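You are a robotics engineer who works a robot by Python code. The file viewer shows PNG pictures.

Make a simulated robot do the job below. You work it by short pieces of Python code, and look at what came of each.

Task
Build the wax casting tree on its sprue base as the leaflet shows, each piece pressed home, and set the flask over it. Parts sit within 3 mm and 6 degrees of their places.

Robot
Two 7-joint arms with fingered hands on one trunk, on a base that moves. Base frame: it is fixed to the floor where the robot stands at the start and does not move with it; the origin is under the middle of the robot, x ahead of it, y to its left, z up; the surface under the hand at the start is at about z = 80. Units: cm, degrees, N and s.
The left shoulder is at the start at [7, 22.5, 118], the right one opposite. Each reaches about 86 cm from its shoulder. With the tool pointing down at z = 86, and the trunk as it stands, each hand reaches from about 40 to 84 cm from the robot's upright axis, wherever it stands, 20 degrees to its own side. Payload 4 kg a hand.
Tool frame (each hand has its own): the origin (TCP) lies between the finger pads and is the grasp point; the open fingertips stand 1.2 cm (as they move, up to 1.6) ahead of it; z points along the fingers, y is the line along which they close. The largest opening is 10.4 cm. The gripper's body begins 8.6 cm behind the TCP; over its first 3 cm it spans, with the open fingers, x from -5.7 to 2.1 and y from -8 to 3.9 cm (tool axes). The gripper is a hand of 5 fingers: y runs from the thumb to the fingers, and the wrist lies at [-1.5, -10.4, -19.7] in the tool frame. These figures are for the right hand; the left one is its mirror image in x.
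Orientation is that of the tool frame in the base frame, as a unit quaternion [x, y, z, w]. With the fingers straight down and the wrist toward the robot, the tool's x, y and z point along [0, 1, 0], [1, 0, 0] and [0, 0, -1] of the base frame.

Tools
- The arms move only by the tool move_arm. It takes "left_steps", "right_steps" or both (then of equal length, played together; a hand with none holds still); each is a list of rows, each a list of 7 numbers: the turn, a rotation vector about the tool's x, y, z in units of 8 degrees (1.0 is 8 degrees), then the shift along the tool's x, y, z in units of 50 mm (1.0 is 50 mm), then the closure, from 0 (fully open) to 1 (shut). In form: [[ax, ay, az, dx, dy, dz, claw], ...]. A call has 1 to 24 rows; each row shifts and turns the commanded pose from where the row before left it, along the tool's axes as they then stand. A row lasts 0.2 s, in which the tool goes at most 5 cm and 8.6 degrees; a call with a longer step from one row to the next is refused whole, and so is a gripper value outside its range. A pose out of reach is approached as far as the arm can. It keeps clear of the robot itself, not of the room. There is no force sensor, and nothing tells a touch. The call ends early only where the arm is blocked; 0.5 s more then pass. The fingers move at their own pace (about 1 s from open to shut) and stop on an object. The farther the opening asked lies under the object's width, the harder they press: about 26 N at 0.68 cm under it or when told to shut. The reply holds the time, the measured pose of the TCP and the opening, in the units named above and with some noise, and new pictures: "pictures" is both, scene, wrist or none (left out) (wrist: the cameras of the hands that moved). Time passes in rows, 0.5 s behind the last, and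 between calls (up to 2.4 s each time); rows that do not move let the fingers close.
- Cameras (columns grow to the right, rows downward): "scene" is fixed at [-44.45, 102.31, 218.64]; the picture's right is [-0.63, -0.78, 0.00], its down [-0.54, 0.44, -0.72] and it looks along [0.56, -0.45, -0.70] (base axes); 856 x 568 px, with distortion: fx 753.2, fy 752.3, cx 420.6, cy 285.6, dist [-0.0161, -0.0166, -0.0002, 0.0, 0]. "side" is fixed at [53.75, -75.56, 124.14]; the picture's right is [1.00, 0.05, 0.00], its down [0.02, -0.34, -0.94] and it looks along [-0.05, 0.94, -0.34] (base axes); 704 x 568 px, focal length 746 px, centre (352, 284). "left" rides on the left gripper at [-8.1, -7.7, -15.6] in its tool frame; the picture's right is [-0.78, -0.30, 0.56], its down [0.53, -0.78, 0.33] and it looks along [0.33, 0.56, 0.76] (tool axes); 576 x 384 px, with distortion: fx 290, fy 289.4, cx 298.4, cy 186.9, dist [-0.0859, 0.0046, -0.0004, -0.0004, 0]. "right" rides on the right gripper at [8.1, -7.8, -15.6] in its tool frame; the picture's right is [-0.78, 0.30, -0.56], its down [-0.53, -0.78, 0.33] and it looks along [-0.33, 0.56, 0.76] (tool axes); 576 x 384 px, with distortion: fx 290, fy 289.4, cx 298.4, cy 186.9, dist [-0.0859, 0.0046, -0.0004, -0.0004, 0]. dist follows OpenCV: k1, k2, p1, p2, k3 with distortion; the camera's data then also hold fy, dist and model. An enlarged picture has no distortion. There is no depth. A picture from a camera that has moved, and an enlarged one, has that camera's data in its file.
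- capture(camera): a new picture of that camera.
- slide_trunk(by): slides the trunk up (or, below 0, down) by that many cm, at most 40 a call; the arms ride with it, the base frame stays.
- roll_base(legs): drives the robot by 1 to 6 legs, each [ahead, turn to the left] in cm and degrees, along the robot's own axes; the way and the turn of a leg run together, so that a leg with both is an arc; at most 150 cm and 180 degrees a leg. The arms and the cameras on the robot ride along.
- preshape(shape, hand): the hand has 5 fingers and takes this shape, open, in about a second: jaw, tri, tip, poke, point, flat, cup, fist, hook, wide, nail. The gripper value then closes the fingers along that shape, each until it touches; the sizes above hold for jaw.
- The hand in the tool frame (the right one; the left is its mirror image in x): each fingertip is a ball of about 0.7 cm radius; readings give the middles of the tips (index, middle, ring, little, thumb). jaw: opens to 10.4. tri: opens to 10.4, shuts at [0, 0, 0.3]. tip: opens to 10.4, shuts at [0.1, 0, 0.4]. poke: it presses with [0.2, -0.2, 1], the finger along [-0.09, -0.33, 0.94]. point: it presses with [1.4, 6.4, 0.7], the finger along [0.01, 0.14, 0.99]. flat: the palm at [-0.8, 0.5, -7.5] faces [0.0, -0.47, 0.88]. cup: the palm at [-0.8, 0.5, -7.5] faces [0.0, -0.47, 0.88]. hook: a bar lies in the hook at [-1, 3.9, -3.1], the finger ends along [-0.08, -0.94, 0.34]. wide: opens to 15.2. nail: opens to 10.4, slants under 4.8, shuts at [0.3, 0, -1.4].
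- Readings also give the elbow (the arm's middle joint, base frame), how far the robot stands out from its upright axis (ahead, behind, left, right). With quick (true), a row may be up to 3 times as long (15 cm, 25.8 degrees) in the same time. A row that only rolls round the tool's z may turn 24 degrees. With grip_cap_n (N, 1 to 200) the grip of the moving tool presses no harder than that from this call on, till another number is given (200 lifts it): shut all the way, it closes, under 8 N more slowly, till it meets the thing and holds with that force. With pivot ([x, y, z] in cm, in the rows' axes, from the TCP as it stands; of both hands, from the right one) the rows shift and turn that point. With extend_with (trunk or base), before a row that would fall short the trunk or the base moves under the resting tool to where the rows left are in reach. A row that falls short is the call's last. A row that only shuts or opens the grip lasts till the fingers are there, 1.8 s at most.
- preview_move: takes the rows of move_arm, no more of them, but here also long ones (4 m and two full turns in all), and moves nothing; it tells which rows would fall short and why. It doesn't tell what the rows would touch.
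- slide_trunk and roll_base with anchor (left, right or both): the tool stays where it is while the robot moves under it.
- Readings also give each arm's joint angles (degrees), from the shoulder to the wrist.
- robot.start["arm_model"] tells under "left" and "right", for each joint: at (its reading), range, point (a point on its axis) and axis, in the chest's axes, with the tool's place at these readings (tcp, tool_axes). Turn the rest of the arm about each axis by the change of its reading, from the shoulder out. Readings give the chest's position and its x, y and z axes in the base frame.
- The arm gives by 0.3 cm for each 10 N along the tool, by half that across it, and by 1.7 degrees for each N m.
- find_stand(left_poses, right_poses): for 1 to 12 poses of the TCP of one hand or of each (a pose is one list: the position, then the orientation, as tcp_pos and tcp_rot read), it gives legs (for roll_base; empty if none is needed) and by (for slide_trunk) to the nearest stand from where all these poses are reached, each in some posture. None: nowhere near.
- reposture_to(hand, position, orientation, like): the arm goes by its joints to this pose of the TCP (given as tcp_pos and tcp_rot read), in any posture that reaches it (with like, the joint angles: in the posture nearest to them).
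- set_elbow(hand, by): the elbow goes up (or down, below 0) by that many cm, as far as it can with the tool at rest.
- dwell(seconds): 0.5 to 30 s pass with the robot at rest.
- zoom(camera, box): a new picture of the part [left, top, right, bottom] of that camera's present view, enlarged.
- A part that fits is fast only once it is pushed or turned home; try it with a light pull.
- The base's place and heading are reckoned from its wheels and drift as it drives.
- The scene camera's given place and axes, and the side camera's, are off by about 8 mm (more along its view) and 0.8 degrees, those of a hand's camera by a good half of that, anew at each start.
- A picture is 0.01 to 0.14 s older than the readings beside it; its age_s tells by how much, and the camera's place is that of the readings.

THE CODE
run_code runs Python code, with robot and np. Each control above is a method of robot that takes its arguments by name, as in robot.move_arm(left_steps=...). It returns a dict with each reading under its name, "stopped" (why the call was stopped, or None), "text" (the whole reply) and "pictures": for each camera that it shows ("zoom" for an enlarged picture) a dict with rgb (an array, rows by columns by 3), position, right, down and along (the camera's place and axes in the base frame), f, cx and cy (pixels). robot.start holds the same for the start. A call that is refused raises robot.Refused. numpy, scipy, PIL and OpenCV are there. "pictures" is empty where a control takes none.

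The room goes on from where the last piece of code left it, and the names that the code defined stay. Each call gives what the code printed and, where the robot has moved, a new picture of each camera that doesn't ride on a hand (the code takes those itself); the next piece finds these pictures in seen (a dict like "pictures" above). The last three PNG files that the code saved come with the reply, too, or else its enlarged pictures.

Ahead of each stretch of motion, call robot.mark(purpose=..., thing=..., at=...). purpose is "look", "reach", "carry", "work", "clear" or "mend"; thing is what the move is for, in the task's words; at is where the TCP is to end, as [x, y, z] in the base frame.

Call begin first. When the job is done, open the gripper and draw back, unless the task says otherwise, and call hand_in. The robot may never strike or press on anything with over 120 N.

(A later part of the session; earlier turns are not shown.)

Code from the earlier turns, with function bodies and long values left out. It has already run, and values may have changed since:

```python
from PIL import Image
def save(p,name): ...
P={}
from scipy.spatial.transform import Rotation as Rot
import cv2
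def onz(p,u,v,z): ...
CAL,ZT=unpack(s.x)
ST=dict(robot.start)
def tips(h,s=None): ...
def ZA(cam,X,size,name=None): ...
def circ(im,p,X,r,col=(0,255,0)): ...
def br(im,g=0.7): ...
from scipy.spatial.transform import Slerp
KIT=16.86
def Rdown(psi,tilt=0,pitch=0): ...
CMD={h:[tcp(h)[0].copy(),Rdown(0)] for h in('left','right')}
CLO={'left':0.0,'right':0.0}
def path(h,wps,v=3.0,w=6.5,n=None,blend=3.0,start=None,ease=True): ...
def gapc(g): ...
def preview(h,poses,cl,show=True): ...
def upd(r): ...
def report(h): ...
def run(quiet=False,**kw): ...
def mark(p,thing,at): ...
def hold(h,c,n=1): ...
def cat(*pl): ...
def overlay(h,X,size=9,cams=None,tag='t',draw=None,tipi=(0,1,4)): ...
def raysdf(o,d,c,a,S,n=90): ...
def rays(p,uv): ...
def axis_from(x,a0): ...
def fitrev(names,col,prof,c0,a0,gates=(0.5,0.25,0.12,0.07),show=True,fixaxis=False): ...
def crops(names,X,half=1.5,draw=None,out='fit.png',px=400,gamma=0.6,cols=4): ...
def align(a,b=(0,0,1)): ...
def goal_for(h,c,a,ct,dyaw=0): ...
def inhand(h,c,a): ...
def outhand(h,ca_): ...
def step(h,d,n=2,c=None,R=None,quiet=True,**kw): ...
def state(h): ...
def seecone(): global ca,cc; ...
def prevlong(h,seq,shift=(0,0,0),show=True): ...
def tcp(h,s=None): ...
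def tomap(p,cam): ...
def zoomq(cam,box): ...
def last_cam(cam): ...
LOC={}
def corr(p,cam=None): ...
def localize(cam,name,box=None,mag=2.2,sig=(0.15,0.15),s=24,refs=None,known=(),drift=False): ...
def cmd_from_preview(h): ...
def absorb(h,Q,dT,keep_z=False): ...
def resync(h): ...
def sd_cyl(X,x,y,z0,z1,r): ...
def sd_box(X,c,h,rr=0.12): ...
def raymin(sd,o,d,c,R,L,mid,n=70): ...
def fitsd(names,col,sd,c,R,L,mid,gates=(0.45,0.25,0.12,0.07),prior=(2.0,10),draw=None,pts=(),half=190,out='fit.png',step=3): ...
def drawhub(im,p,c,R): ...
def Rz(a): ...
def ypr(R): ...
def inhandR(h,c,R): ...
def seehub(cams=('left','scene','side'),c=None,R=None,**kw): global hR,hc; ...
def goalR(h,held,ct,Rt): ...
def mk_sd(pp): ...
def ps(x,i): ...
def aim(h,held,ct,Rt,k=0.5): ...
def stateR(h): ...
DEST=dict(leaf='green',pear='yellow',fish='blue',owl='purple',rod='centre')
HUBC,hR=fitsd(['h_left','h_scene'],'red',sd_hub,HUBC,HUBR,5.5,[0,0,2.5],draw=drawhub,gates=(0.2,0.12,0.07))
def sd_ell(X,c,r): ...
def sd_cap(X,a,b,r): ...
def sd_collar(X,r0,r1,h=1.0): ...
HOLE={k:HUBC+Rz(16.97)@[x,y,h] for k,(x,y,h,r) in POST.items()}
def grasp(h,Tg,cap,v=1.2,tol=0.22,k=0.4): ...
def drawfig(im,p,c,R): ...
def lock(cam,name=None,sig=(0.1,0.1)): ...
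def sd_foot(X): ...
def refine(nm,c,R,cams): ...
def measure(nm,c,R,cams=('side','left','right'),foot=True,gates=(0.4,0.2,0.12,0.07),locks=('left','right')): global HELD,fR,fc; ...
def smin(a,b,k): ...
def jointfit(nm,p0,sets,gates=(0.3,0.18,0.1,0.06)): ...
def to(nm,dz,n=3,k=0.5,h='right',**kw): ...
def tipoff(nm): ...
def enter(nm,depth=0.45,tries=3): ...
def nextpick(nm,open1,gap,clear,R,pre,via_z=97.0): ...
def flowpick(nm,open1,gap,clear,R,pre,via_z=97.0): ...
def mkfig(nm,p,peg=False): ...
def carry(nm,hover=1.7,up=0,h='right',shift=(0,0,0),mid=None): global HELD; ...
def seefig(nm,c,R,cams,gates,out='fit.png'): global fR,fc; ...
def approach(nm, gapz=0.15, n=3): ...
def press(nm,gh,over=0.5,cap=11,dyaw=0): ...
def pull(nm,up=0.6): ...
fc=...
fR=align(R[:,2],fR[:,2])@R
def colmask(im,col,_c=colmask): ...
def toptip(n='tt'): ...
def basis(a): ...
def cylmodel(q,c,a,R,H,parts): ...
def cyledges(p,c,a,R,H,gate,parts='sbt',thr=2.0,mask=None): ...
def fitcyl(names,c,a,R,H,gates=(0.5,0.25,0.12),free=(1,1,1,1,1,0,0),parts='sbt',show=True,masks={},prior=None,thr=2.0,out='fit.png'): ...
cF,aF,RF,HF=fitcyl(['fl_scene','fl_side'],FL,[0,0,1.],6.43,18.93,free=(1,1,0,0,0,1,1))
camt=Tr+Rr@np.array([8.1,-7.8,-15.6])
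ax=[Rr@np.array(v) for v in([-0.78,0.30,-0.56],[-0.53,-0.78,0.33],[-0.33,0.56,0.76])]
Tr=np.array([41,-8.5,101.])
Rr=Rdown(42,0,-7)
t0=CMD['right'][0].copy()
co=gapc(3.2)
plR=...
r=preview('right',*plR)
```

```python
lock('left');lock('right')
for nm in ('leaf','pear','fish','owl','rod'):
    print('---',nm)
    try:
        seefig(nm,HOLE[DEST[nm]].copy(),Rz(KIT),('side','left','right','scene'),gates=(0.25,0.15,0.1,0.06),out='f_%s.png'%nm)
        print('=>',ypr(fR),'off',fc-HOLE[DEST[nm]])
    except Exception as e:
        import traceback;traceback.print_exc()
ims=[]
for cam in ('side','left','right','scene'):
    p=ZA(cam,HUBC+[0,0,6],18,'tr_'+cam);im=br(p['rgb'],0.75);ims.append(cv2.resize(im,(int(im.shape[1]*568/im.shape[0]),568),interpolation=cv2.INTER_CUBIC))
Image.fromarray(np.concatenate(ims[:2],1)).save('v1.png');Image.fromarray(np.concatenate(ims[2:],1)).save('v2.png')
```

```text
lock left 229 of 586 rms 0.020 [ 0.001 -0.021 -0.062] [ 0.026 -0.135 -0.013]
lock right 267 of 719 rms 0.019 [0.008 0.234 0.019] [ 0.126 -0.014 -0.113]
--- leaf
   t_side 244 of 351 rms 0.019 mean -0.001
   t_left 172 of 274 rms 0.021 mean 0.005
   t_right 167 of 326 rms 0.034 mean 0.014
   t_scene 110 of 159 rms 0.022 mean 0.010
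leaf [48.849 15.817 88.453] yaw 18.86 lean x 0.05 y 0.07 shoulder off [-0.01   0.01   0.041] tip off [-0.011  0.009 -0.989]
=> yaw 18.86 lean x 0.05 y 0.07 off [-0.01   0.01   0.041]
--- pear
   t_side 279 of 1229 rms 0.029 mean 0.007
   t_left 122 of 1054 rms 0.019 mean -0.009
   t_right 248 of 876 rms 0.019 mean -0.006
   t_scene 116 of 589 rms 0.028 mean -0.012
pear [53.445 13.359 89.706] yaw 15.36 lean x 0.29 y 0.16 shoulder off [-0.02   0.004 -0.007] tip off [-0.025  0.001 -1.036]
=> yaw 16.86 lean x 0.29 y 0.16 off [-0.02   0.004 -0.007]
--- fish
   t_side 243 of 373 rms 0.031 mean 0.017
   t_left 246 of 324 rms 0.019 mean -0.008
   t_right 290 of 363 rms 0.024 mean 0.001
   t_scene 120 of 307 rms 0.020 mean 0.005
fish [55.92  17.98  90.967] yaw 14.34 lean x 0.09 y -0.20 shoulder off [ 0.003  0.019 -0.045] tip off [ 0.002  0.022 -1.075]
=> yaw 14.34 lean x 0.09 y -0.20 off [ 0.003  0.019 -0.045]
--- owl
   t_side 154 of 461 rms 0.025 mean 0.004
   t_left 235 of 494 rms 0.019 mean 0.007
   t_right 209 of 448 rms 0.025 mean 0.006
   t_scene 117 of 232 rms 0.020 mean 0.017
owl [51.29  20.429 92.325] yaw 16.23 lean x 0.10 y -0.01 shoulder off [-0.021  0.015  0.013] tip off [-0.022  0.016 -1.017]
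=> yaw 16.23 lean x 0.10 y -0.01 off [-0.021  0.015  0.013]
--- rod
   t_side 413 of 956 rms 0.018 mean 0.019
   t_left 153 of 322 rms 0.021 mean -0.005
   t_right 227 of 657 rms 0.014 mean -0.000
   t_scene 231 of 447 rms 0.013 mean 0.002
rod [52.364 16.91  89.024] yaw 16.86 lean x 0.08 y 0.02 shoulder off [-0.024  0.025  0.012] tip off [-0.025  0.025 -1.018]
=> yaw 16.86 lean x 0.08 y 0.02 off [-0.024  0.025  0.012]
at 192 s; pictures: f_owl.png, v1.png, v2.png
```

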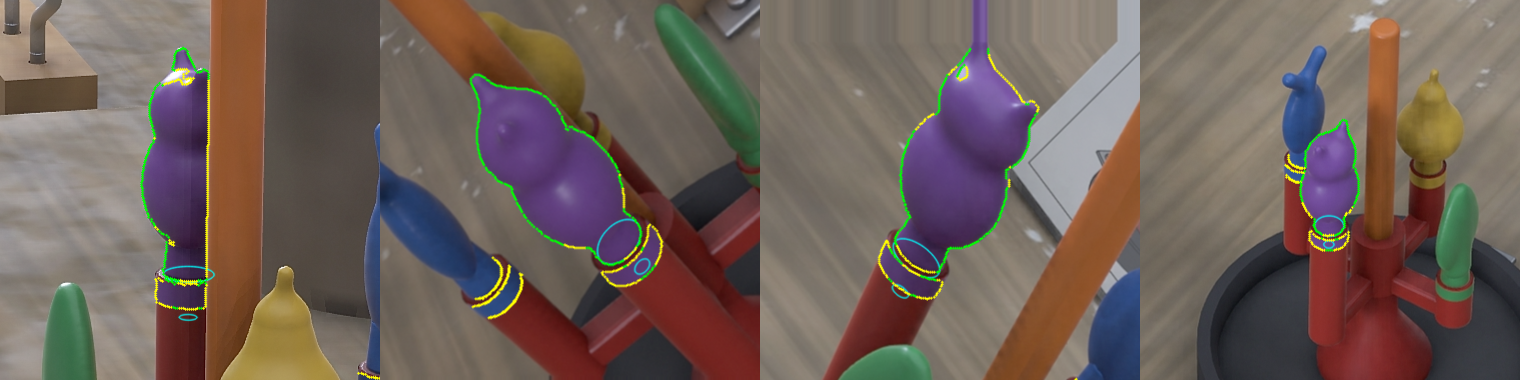

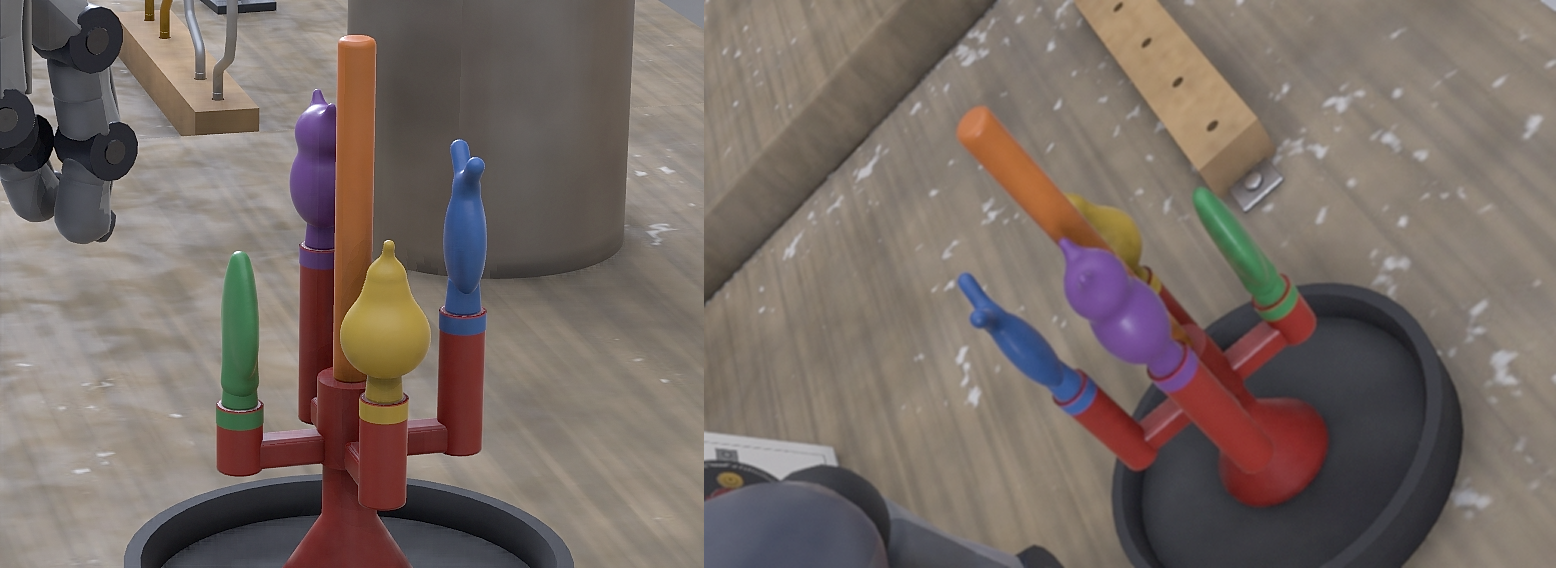

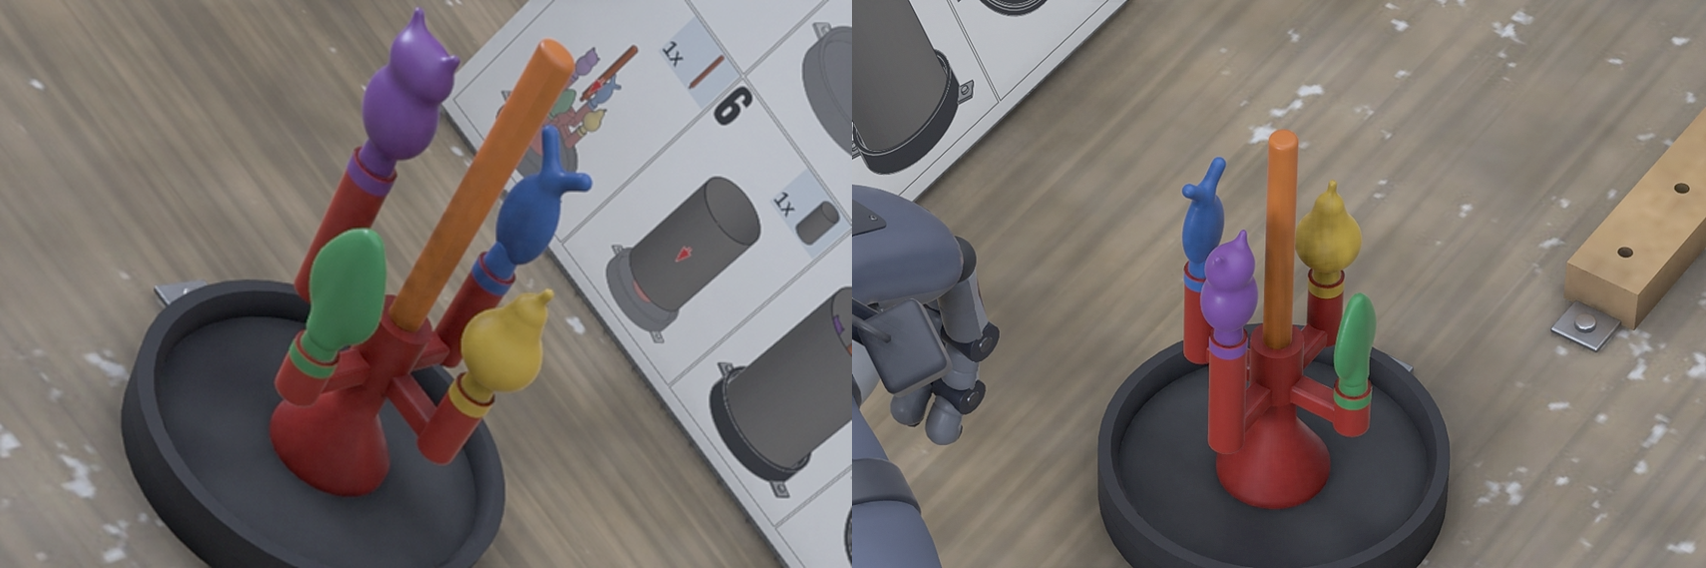

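```python
mark('reach','flask',[57.6,60,95.5])
r=robot.preshape(shape='wide',hand='left');upd(r);CLO['left']=0
report('left')
for psi in (0,15,30):
    print(psi); prevlong('left',[([53,48,103.],Rdown(-30)),([57.6,60,102],Rdown(psi)),([57.6,60,95.3],Rdown(psi)),([57.6,60,106],Rdown(psi)),([57.6,60,118.5],Rdown(psi)),([55,40,119.5],Rdown(psi)),([52.4,16.9,119.5],Rdown(psi)),([52.4,16.9,108],Rdown(psi)),([52.4,16.9,95.5],Rdown(psi))])
T=tcp('left')[0]
overlay('left',T+[0,0,5],26,cams=('side','scene'),tipi=(0,1,2,3,4))
save(robot.capture(camera='left')['pictures']['left'],'left_now.png')
```

```text
left t=193.5 tcp [50.164 38.066 98.65 ] err [0.164 0.066 0.15 ] rot err [-0.242  0.084 -0.243] gap 14.79 stopped None
   joints [51.4, 64.6, -34.8, 85.7, 105.6, -89.7, -59.9] elbow [18.92, 51.89, 109.57] chest [-0.19, -0.12, 117.73]
   tips [[-0.78, 8.22, -1.42], [0.99, 7.88, -1.0], [2.81, 7.77, -1.28], [4.61, 6.85, -2.89], [0.12, -8.11, -1.28]]
0
    every row is in reach
15
    every row is in reach
30
    every row is in reach
at 195 s; pictures: scene, side, o_side.png, o_scene.png, left_now.png
```

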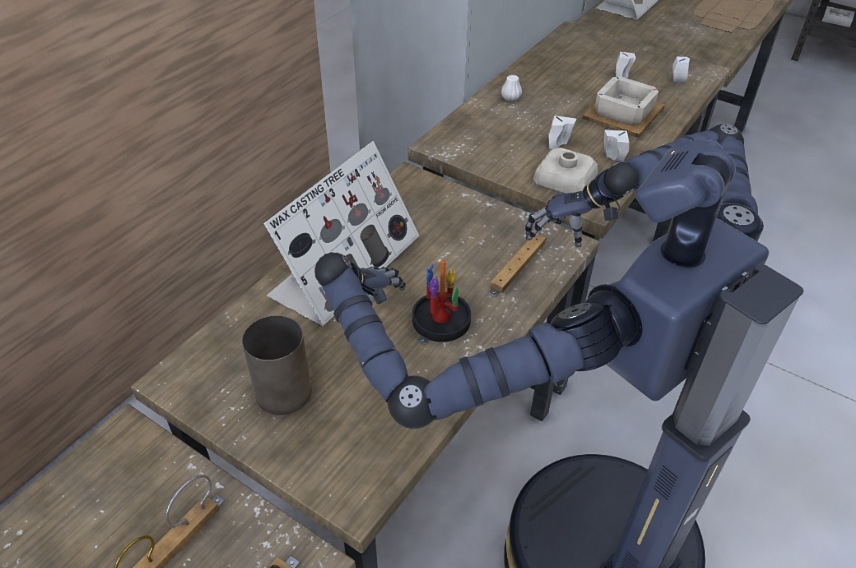

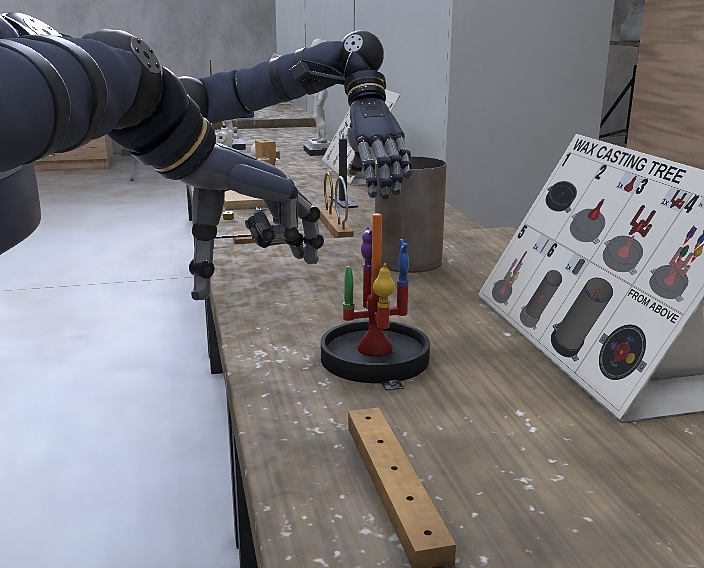

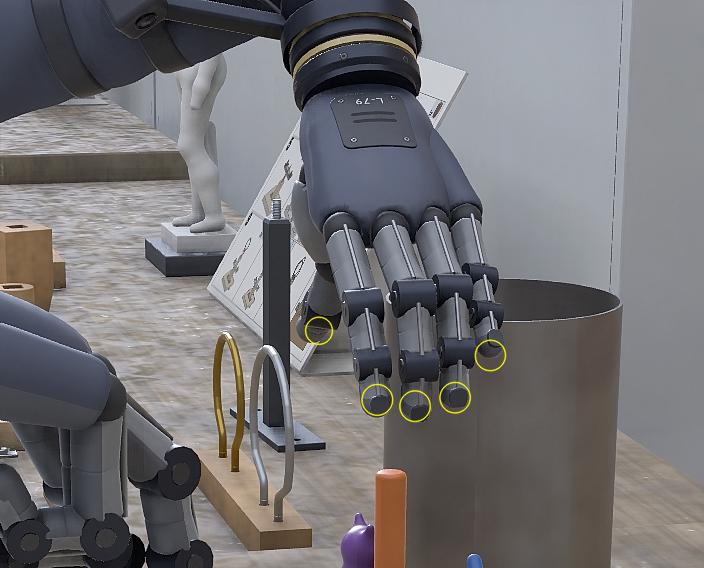

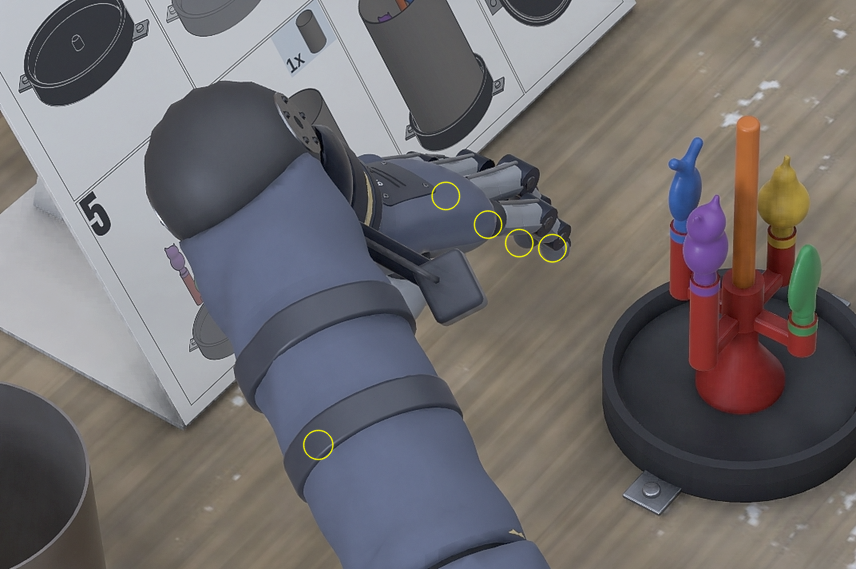

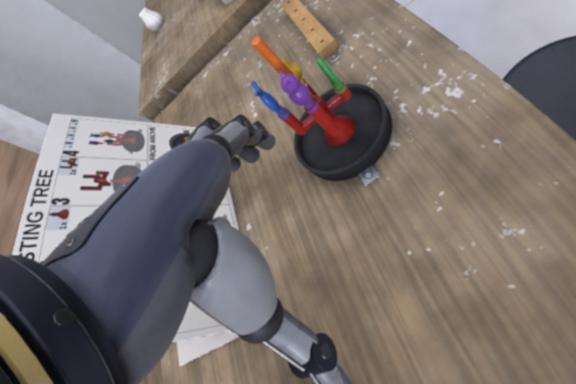

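```python
PSI=15;RG=Rdown(PSI);XC=0.8
Th=np.r_[cF[:2],100.0]-XC*RG[:,0]
t0=CMD['left'][0].copy()
pl=path('left',[(t0+[2.2,5.5,3.0],Rdown(-52),0),(Th+[-1,-3,1.5],Rdown(3),0),(Th,RG,0)],v=3.2,w=7,blend=2)
for (t,R) in pl[0]:
    tp=t+np.array(ST['left_fingertips'])@R.T;print(t,'min tip z %.1f'%(tp[:,2].min()-0.7),'nearest tip radius %.1f'%np.linalg.norm(tp[:,:2]-cF[:2],axis=1).min())
r=preview('left',*pl)
if 'every row is in reach' in r['text']:
    mark('reach','flask',Th-[0,0,5])
    run(left=pl)
    T=tcp('left')[0]
    overlay('left',T+[0,0,3],22,cams=('side','scene'),tipi=(0,1,2,3,4))
    save(robot.capture(camera='left')['pictures']['left'],'left_now.png')
```

```text
[50.176 38.44  98.74 ] min tip z 99.0 nearest tip radius 16.8
[50.526 39.314 99.217] min tip z 99.5 nearest tip radius 16.3
[51.049 40.622 99.93 ] min tip z 100.2 nearest tip radius 15.6
[ 51.641  42.102 100.737] min tip z 101.0 nearest tip radius 15.0
[ 52.217  43.57  101.361] min tip z 101.7 nearest tip radius 14.4
[ 52.751  45.008 101.5  ] min tip z 101.8 nearest tip radius 13.9
[ 53.273  46.438 101.5  ] min tip z 101.8 nearest tip radius 13.4
[ 53.794  47.867 101.5  ] min tip z 101.8 nearest tip radius 12.8
[ 54.316  49.297 101.5  ] min tip z 101.8 nearest tip radius 10.8
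[ 54.838  50.727 101.5  ] min tip z 101.8 nearest tip radius 9.0
[ 55.36   52.156 101.5  ] min tip z 101.8 nearest tip radius 7.5
[ 55.882  53.586 101.5  ] min tip z 101.8 nearest tip radius 6.4
[ 56.404  55.015 101.5  ] min tip z 101.8 nearest tip radius 5.8
[ 56.924  56.479 101.276] min tip z 101.6 nearest tip radius 6.0
[ 57.381  57.831 100.687] min tip z 101.0 nearest tip radius 6.7
[ 57.685  58.746 100.23 ] min tip z 100.5 nearest tip radius 7.4
[ 57.839  59.206 100.   ] min tip z 100.3 nearest tip radius 7.8
every row is in reach
left fingertips at the last pose, as now bent (base frame): [[65.9, 60.8, 101.3], [65.4, 62.5, 101.2], [65.1, 64.2, 101.6], [64.0, 65.8, 103.7], [49.7, 57.1, 101.5]]
left t=201.3 tcp [ 57.928  59.002 100.03 ] err [ 0.089 -0.203  0.03 ] rot err [-0.343  0.119  0.03 ] gap 15.16 stopped None
   joints [56.0, 69.7, -37.5, 72.3, 66.7, -68.9, 9.9] elbow [17.29, 53.4, 112.13] chest [-0.07, -0.07, 117.98]
   tips [[-0.69, 8.31, -1.39], [1.03, 8.36, -1.34], [2.82, 8.38, -1.75], [4.61, 7.83, -3.89], [0.03, -8.32, -1.48]]
at 203 s; pictures: scene, side, o_side.png, o_scene.png, left_now.png
```

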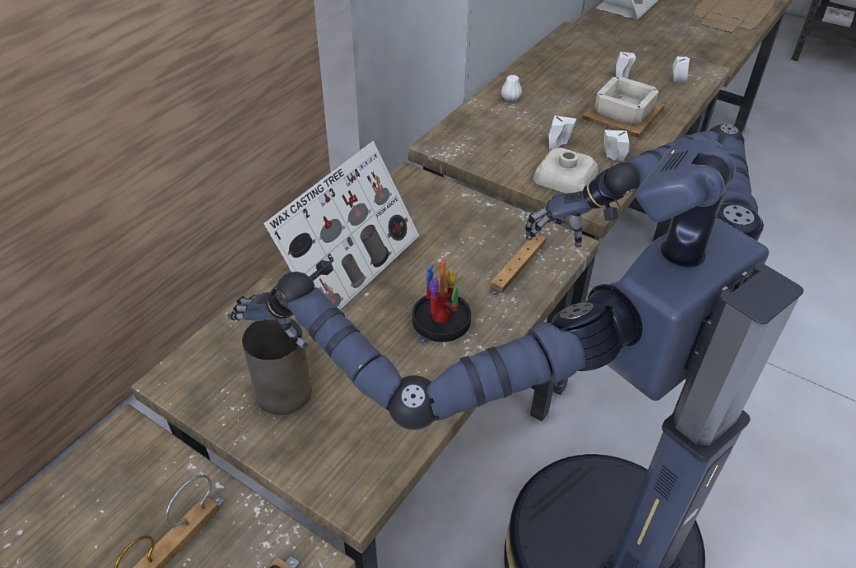

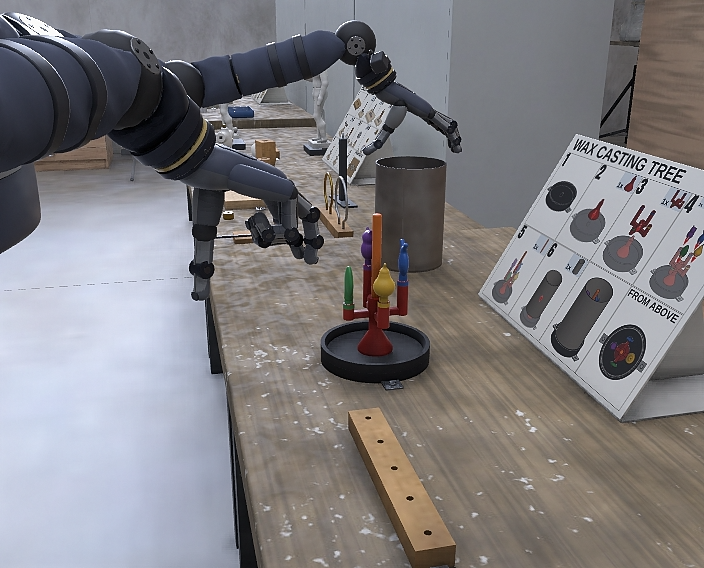

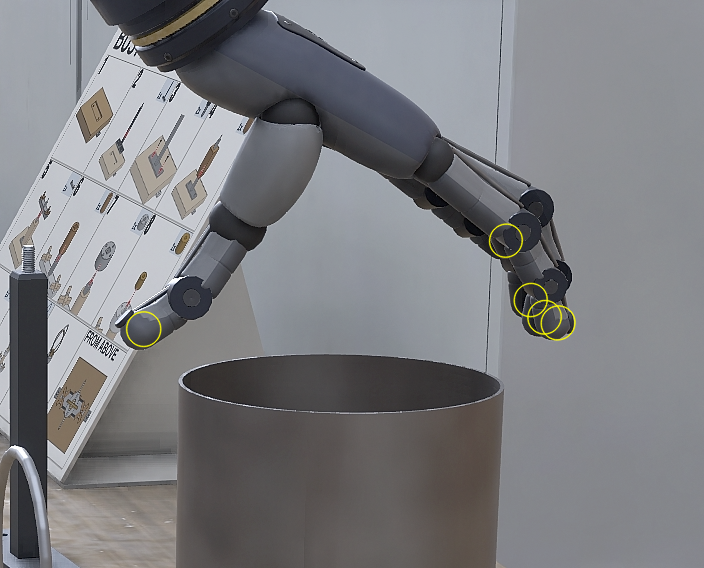

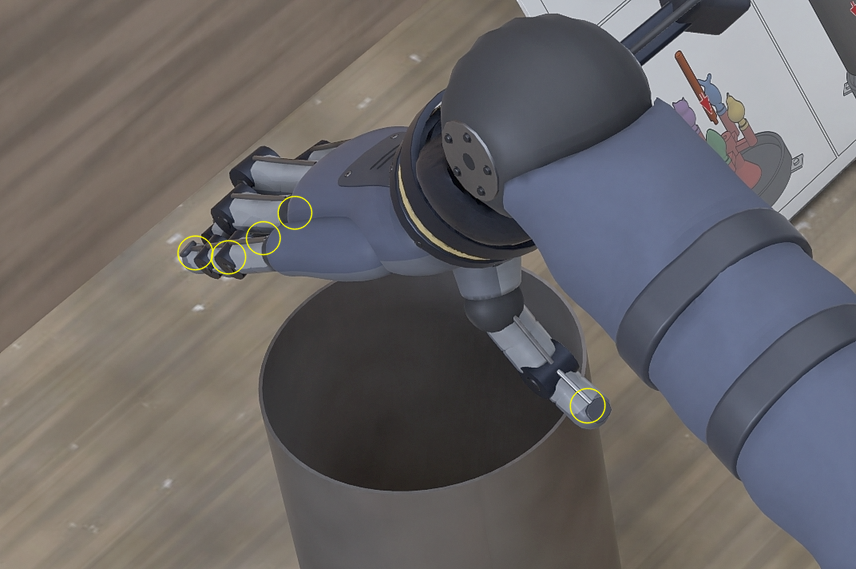

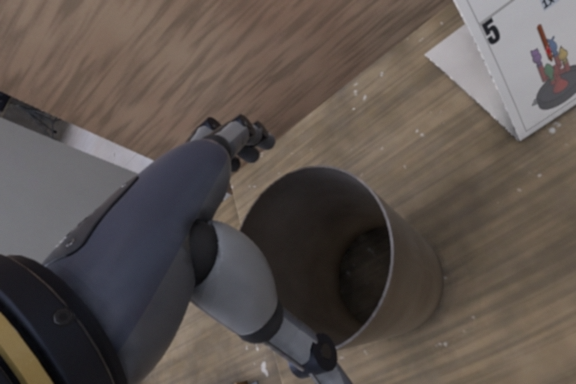

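```python
def toolpt(p,u,v,h,x0=0):
    q=corr(p);T,R=tcp(h)[:2];o=q['position'];X=onz(q,u,v,o[2]-10);d=X-o
    s=(x0-(o-T)@R[:,0])/(d@R[:,0]);return R.T@(o+s*d-T)
TL,RL=tcp('left')[:2];TR,RR=tcp('right')[:2]
p=ZA('side',TL+RL@[0,0,-4],17,'hl');Image.fromarray(cv2.resize(br(p['rgb'],0.6),None,fx=2,fy=2,interpolation=cv2.INTER_CUBIC)).save('a.png')
p=ZA('side',TR+RR@[0,0,-4],17,'hr');Image.fromarray(cv2.resize(br(p['rgb'],0.6),None,fx=2,fy=2,interpolation=cv2.INTER_CUBIC)).save('b.png')
print(robot.start.keys())
print(robot.start['text'][:3000])
```

```text
dict_keys(['stopped', 'text', 'time_s', 'left_tcp_pos', 'left_tcp_rot', 'left_finger_gap', 'left_shape', 'left_fingertips', 'left_joint angles', 'left_elbow', 'right_tcp_pos', 'right_tcp_rot', 'right_finger_gap', 'right_shape', 'right_fingertips', 'right_joint angles', 'right_elbow', 'trunk travel left (down, up)', 'robot x, y, heading', 'stands out', 'chest position', 'chest axes', 'pictures', 'arm_model'])
time_s: 0.0
left_tcp_pos: [42.38, 31.97, 104.13]
left_tcp_rot: [0.708, 0.707, 0.0, 0.001]
left_finger_gap: 10.38
left_shape: jaw
left_fingertips: [[-0.55, 5.76, 0.34], [1.07, 5.88, 0.4], [2.76, 5.99, -0.05], [4.32, 5.66, -1.96], [0.0, -5.9, 0.17]]
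left_joint angles: [25.7, 54.4, 4.5, 135.7, 58.7, -108.4, 35.5]
left_elbow: [17.18, 49.42, 101.52]
right_tcp_pos: [50.82, -2.77, 112.72]
right_tcp_rot: [0.707, 0.708, 0.0, 0.001]
right_finger_gap: 10.35
right_shape: jaw
right_fingertips: [[0.61, 5.78, 0.28], [-1.07, 5.88, 0.41], [-2.78, 5.86, -0.01], [-4.32, 5.73, -1.92], [0.03, -5.86, 0.18]]
right_joint angles: [94.3, 21.8, -68.0, 108.4, -117.0, 106.3, -103.3]
right_elbow: [38.24, -33.05, 121.31]
trunk travel left (down, up): [-67.5, 26.5]
robot x, y, heading: [0.01, -0.18, 0.2]
stands out: [58.4, 27.0, 57.6, 39.9]
chest position: [0.03, 0.13, 118.03]
chest axes: [[1.0, 0.0, -0.0002], [0.0, 1.0, -0.0001], [0.0002, 0.0001, 1.0]]
at 206 s; pictures: a.png, b.png
```

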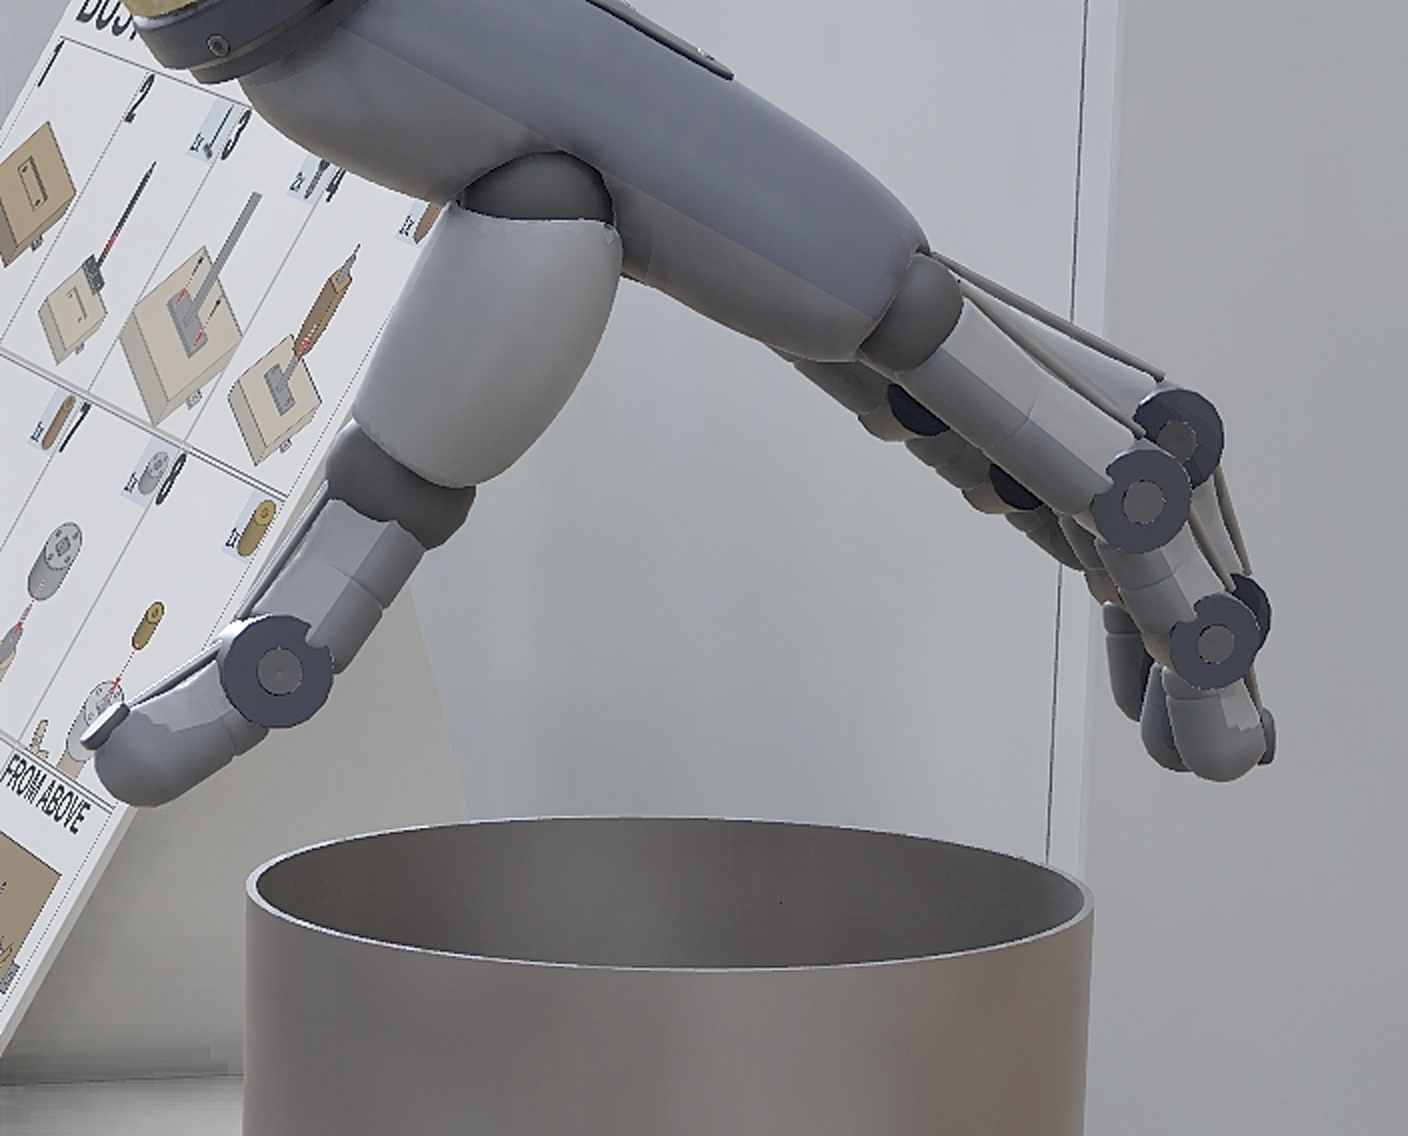

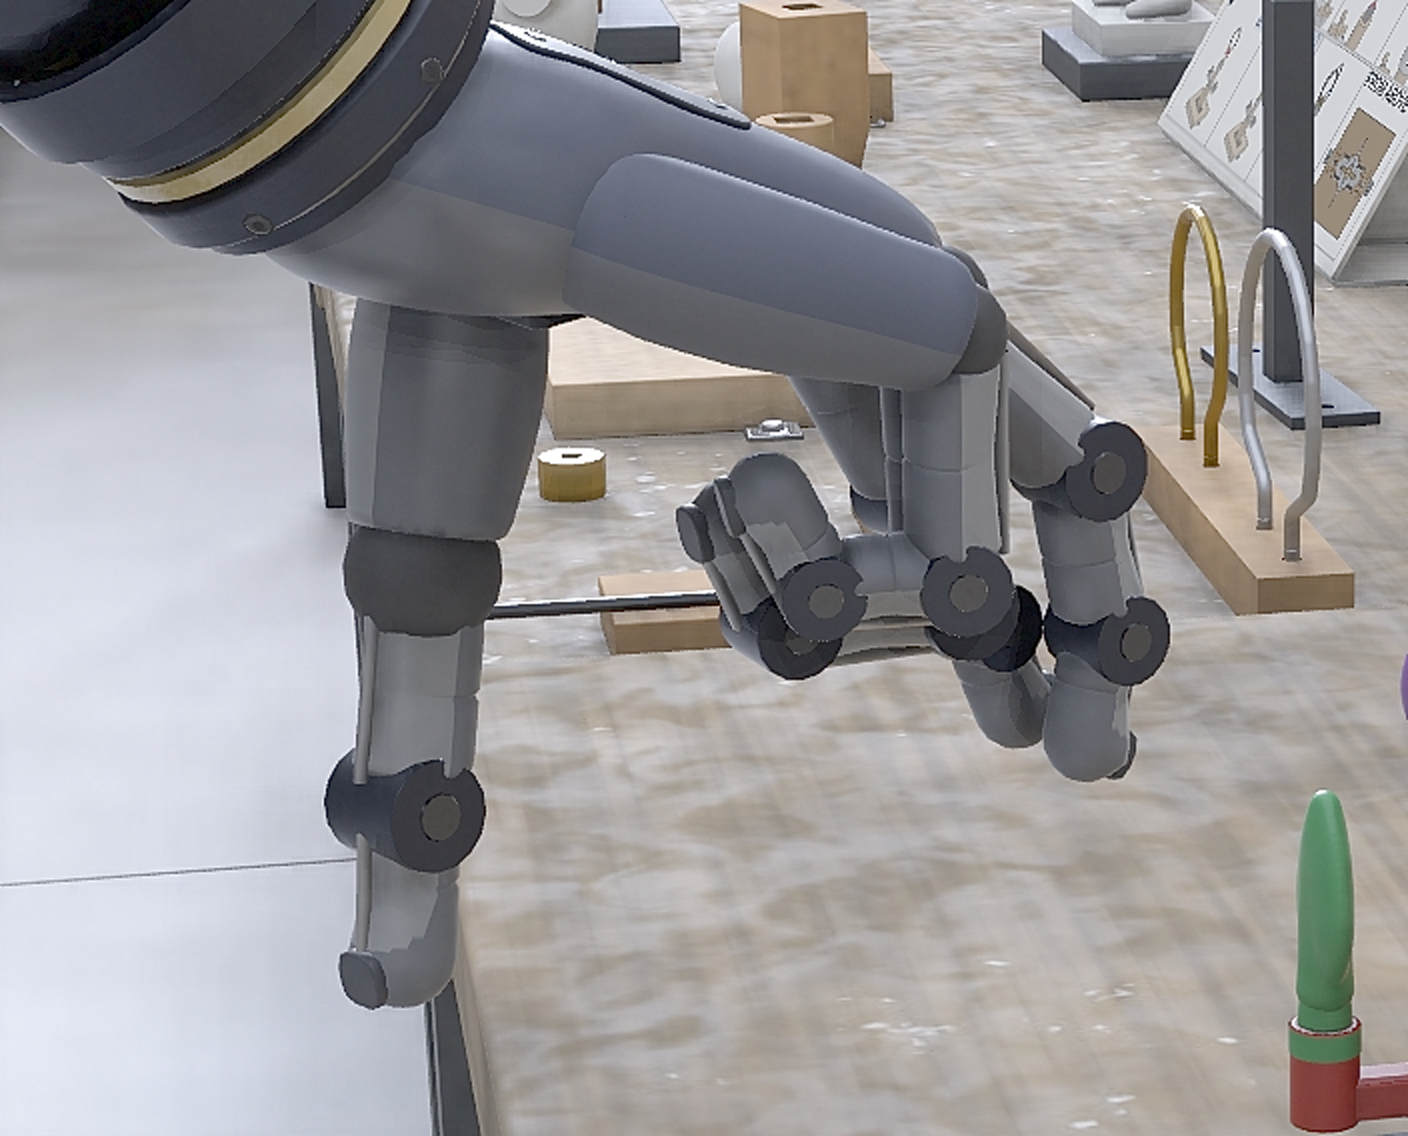

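```python
pk={'t_tip':(147,753,0.03),'t_ip':(279,671,-1.05),'t_mcp':(400,487,-0.5),'t_cmc':(540,205,-1),'i_tip':(1217,735,-0.69),'i_dip':(1215,644,-1.4),'i_pip':(1143,502,-1.5),'i_mcp':(905,310,-0.8),'m_pip':(1178,440,0.25),'m_dip':(1228,615,0.35),'l_pip':(922,403,3.9),'l_dip':(1019,482,4.0),'palm1':(850,360,-0.8),'palm2':(630,275,0),'then1':(600,330,-0.8),'then2':(540,440,-0.6),'then3':(490,478,-0.5),'tm_in':(468,520,-0.5),'tp_in':(390,605,-0.35),'tp_in2':(350,660,-0.3),'td_in':(230,760,-0.1),'td_in2':(180,797,0)}
HP={k:toolpt(P['hl'],u/2-0.25,v/2-0.25,'left',x0) for k,(u,v,x0) in pk.items()}
print(ST['left_fingertips'])
for k,v in HP.items():print(k,v)
cF2=fitcyl(['hl'],cF,[0,0,1.],RF,HF,free=(1,0,1,0,0,0,0),gates=(0.3,0.15),show=False)
# left camera on the flask
p=ZA('left',cF+[0,0,13],26,'fl_left')
LOC.pop('K_left',None)
fitcyl(['fl_left'],cF,[0,0,1.],RF,HF,free=(1,1,1,0,0,0,0))
```

```text
[[-0.69, 8.31, -1.39], [1.03, 8.36, -1.34], [2.82, 8.38, -1.75], [4.61, 7.83, -3.89], [0.03, -8.32, -1.48]]
t_tip [ 0.03  -8.436 -1.449]
t_ip [-1.05  -6.71  -2.781]
t_mcp [-0.5   -4.787 -5.345]
t_cmc [-1.    -2.909 -9.431]
i_tip [-0.69   8.038 -1.388]
i_dip [-1.4    7.67  -2.873]
i_pip [-1.5    6.385 -5.021]
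i_mcp [-0.8    2.783 -7.809]
m_pip [ 0.25   7.511 -5.686]
m_dip [ 0.35   8.492 -3.03 ]
l_pip [ 3.9    4.643 -5.84 ]
l_dip [ 4.     6.3   -4.591]
palm1 [-0.8    1.965 -7.097]
palm2 [-0.    -1.222 -8.293]
then1 [-0.8   -1.887 -7.601]
then2 [-0.6   -2.697 -5.999]
then3 [-0.5   -3.418 -5.447]
tm_in [-0.5   -3.737 -4.841]
tp_in [-0.35  -4.859 -3.6  ]
tp_in2 [-0.3   -5.44  -2.797]
td_in [-0.1   -7.197 -1.333]
td_in2 [-0.    -7.929 -0.787]
   hl 71 of 79 rms 0.017
bottom [57.661 59.978 80.126] lean deg [0. 0.] R 6.436 H 18.842 top [57.661 59.978 98.967]
   fl_left 106 of 179 rms 0.026
bottom [57.774 60.105 80.106] lean deg [0. 0.] R 6.436 H 18.842 top [57.774 60.105 98.948]
at 208 s; pictures: fit.png
```

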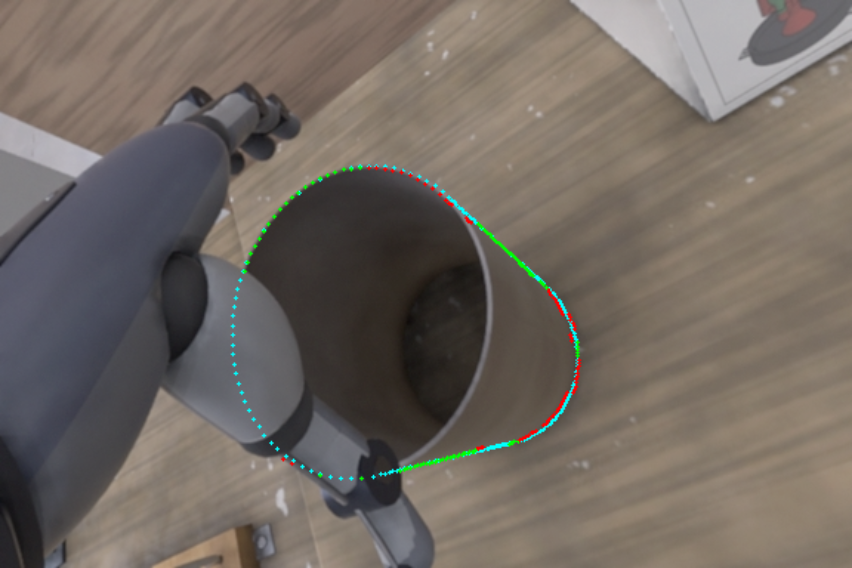

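```python
def Rside(h,beta=8):
    a=np.radians(h);z=np.array([np.cos(a),np.sin(a),0]);x=np.array([0,0,-1.]);y=np.cross(z,x)
    return np.array([x,y,z]).T@Rot.from_euler('y',beta,degrees=True).as_matrix()
print(Rside(-30))
LINKS=[[(-1,-2.7,-9.4,1.25),(-0.75,-3.3,-7.2,1.5),(-0.5,-4.6,-5.35,1.12),(-0.35,-5.5,-4.1,0.85),(-0.2,-6.5,-2.8,0.88),(0,-8.3,-1.48,0.75)],
 [(-0.8,3.0,-7.8,0.95),(-0.75,6.6,-5.0,0.8),(-0.7,7.9,-2.9,0.72),(-0.7,8.3,-1.39,0.7)],
 [(1,3.3,-8.2,0.95),(1,7.7,-5.7,0.8),(1,8.7,-3.05,0.72),(1.03,8.36,-1.34,0.7)],
 [(2.8,2.9,-8.1,0.9),(2.8,6.8,-5.5,0.78),(2.8,8.1,-3.3,0.7),(2.82,8.38,-1.75,0.7)],
 [(4.4,2.3,-8.2,0.85),(4.6,4.85,-5.85,0.72),(4.6,6.5,-4.6,0.66),(4.61,7.83,-3.89,0.66)],
 [(-0.5,2.5,-8.3,1.25),(-0.5,-5,-12.3,1.8)],[(2,2.5,-8.4,1.25),(2,-5,-12.3,1.8)],[(4.3,2,-8.5,1.25),(3.8,-5,-12.3,1.8)],[(1.5,-6,-14,3.5),(1.5,-10.4,-19.7,4.5)],[(-8.1,-7.7,-15.6,3),(-8,-7.7,-15.7,3)]]
SPH=[];SID=[]
for i,l in enumerate(LINKS):
    for a,b in zip(l,l[1:]):
        for s in np.linspace(0,1,6):SPH.append(np.array(a)*(1-s)+np.array(b)*s);SID.append(i)
SPH=np.array(SPH);SID=np.array(SID)
def clear(t,R,c=cF,per=False):
    X=t+SPH[:,:3]@R.T;dr=np.linalg.norm(X[:,:2]-c[:2],axis=1)-RF;dz=X[:,2]-(c[2]+18.9)
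    d=np.where((dr>0)&(dz>0),np.hypot(dr,dz),np.maximum(dr,dz))-SPH[:,3]
    return np.array([d[SID==i].min() for i in range(len(LINKS))]) if per else d.min()
FC=np.array([57.74,60.06,ZT])   # flask as the left hand sees it
def Tside(R,yc,zc,z=94.5,c=None):
    c=FC if c is None else c
    o=R@np.array([0,yc,zc]);return np.array([c[0]-o[0],c[1]-o[1],z])
RS=Rside(-30)
for yc,zc in [(0.65,0.3),(0.8,0.1),(0.8,0.0),(0.9,-0.15),(0.6,0.5),(0.4,1.5),(0.2,3)]:print(yc,zc,clear(Tside(RS,yc,zc),RS,FC,True))
t0,R0=CMD['left']
Rm=Slerp([0,1],Rot.from_matrix([R0,RS]))(0.55).as_matrix()
print('turn',np.degrees(Rot.from_matrix(R0.T@RS).magnitude()))
pl=path('left',[(Tside(RS,0,3.0,101.0),Rm,0),(Tside(RS,0.2,3.5,96.5),RS,0),(Tside(RS,0.45,1.6,94.5),RS,0)],v=2.5,w=7,blend=2)
for t,R in pl[0]:print(t,'%.2f'%clear(t,R,FC))
r=preview('left',*pl)
for hp in (-45,-60,-75):
    RP=Rside(hp);B=np.array([52.37,16.89,0])
    print(hp);prevlong('left',[pl[0][5],pl[0][10],pl[0][-1],(Tside(RS,0.8,0.1),RS),(Tside(RS,0.8,0.1,105),RS),(Tside(RS,0.8,0.1,117),RS),(Tside(RP,0.8,0.1,117.5,B),RP),(Tside(RP,0.8,0.1,106,B),RP),(Tside(RP,0.8,0.1,95,B),RP),(Tside(RP,0.3,9,97,B),RP)])
```

```text
[[-0.121  0.5    0.858]
 [ 0.07   0.866 -0.495]
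 [-0.99   0.    -0.139]]
0.65 0.3 [0.066 0.412 0.774 0.965 0.765 0.961 1.398 1.724 5.898 8.882]
0.8 0.1 [0.03  0.163 0.585 0.764 0.517 0.736 1.175 1.508 5.783 8.798]
0.8 0.0 [-0.039  0.083  0.566  0.737  0.436  0.639  1.077  1.41   5.694  8.723]
0.9 -0.15 [-0.079 -0.096  0.44   0.601  0.257  0.474  0.913  1.249  5.604  8.657]
0.6 0.5 [0.177 0.602 0.869 1.074 0.956 1.165 1.602 1.928 6.057 9.011]
0.4 1.5 [0.739 1.234 1.355 1.623 1.881 2.176 2.613 2.937 6.887 9.7  ]
0.2 3 [ 1.491  2.011  2.155  2.502  3.209  3.67   4.108  4.435  8.2   10.826]
turn 91.58471322515038
[ 57.74   59.292 100.037] 2.32
[ 57.546  59.462 100.11 ] 2.39
[ 57.257  59.715 100.218] 2.52
[ 56.915  60.014 100.346] 2.60
[ 56.573  60.314 100.474] 2.68
[ 56.231  60.613 100.602] 2.78
[ 55.889  60.913 100.73 ] 2.90
[ 55.547  61.212 100.858] 3.03
[ 55.255  61.457 100.826] 3.04
[ 55.094  61.556 100.374] 2.71
[55.011 61.567 99.67 ] 2.24
[54.928 61.579 98.966] 1.93
[54.845 61.591 98.262] 1.83
[54.763 61.602 97.558] 1.83
[54.756 61.558 96.799] 1.77
[55.202 61.192 95.833] 1.43
[55.78  60.742 94.983] 1.06
[56.143 60.463 94.5  ] 0.84
every row is in reach
left fingertips at the last pose, as now bent (base frame): [[59.0, 68.4, 95.3], [58.9, 68.4, 93.5], [58.3, 68.8, 91.9], [56.0, 69.5, 90.4], [50.6, 54.1, 94.7]]
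-45
    every row is in reach
-60
    every row is in reach
-75
    every row is in reach
at 211 s; pictures: scene, side
```

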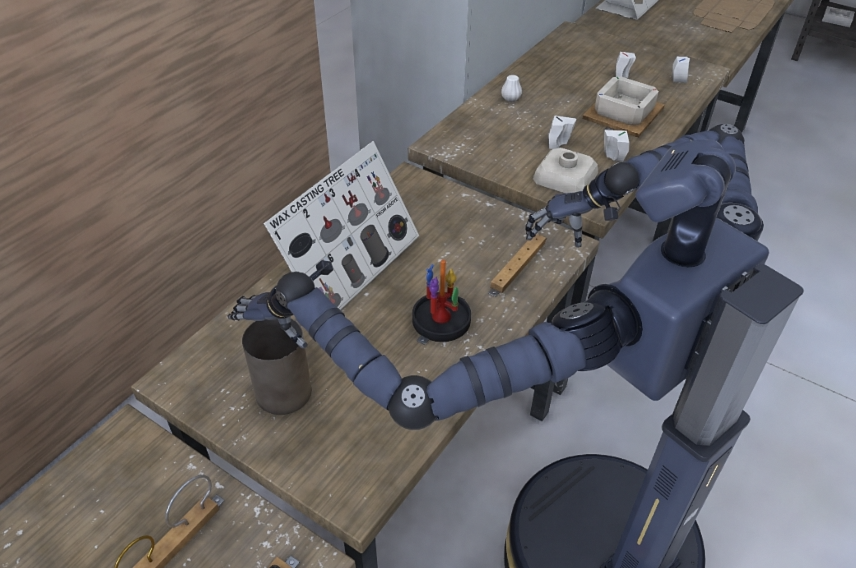

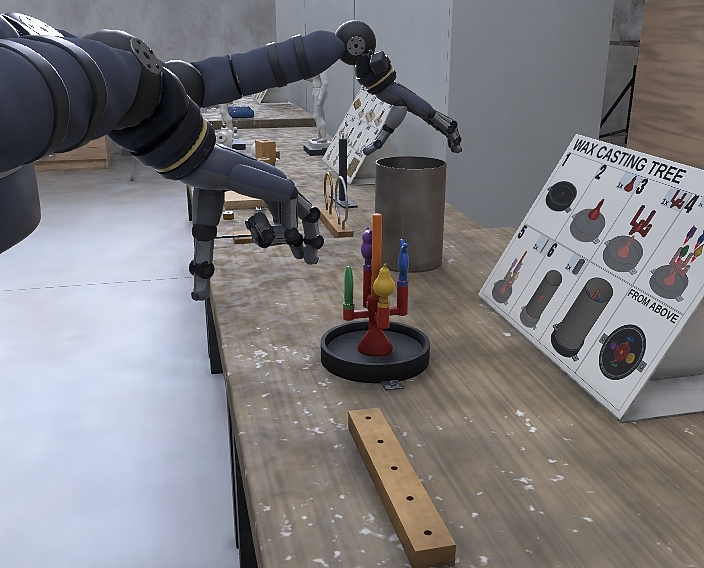

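```python
mark('reach','flask',Tside(RS,0.75,0.2))
run(left=pl)
T,R=tcp('left')[:2]
p=ZA('left',T+[0,0,1],24,'g_left');p=ZA('scene',cF+[0,0,11],30,'g_scene');p=ZA('side',cF+[0,0,10],26,'g_side')
c1=fitcyl(['g_left'],FC,[0,0,1.],RF,HF+0.05,free=(1,1,1,0,0,0,0),out='a.png')
print('flask in hand',R.T@(np.r_[c1[0][:2],T[2]]-T))
for n in('g_scene','g_side'):
    im=br(P[n]['rgb'],0.8);circ(im,P[n],tips('left'),0.68,(255,255,0));Image.fromarray(im).save(n+'.png')
```

```text
left t=215.3 tcp [56.242 60.497 94.3  ] err [ 0.1    0.035 -0.2  ] rot err [0.089 0.117 0.076] gap 15.16 stopped None
   joints [0.4, 38.1, 30.8, 77.9, 91.9, -29.3, 25.8] elbow [8.07, 43.75, 92.73] chest [-0.09, -0.08, 118.02]
   tips [[-0.69, 8.31, -1.39], [1.03, 8.36, -1.34], [2.82, 8.38, -1.75], [4.61, 7.83, -3.89], [0.03, -8.32, -1.48]]
   g_left 110 of 159 rms 0.027
bottom [57.684 60.002 80.095] lean deg [0. 0.] R 6.436 H 18.892 top [57.684 60.002 98.986]
flask in hand [-0.212  0.29   1.481]
at 216 s; pictures: scene, side, a.png, g_scene.png, g_side.png
```

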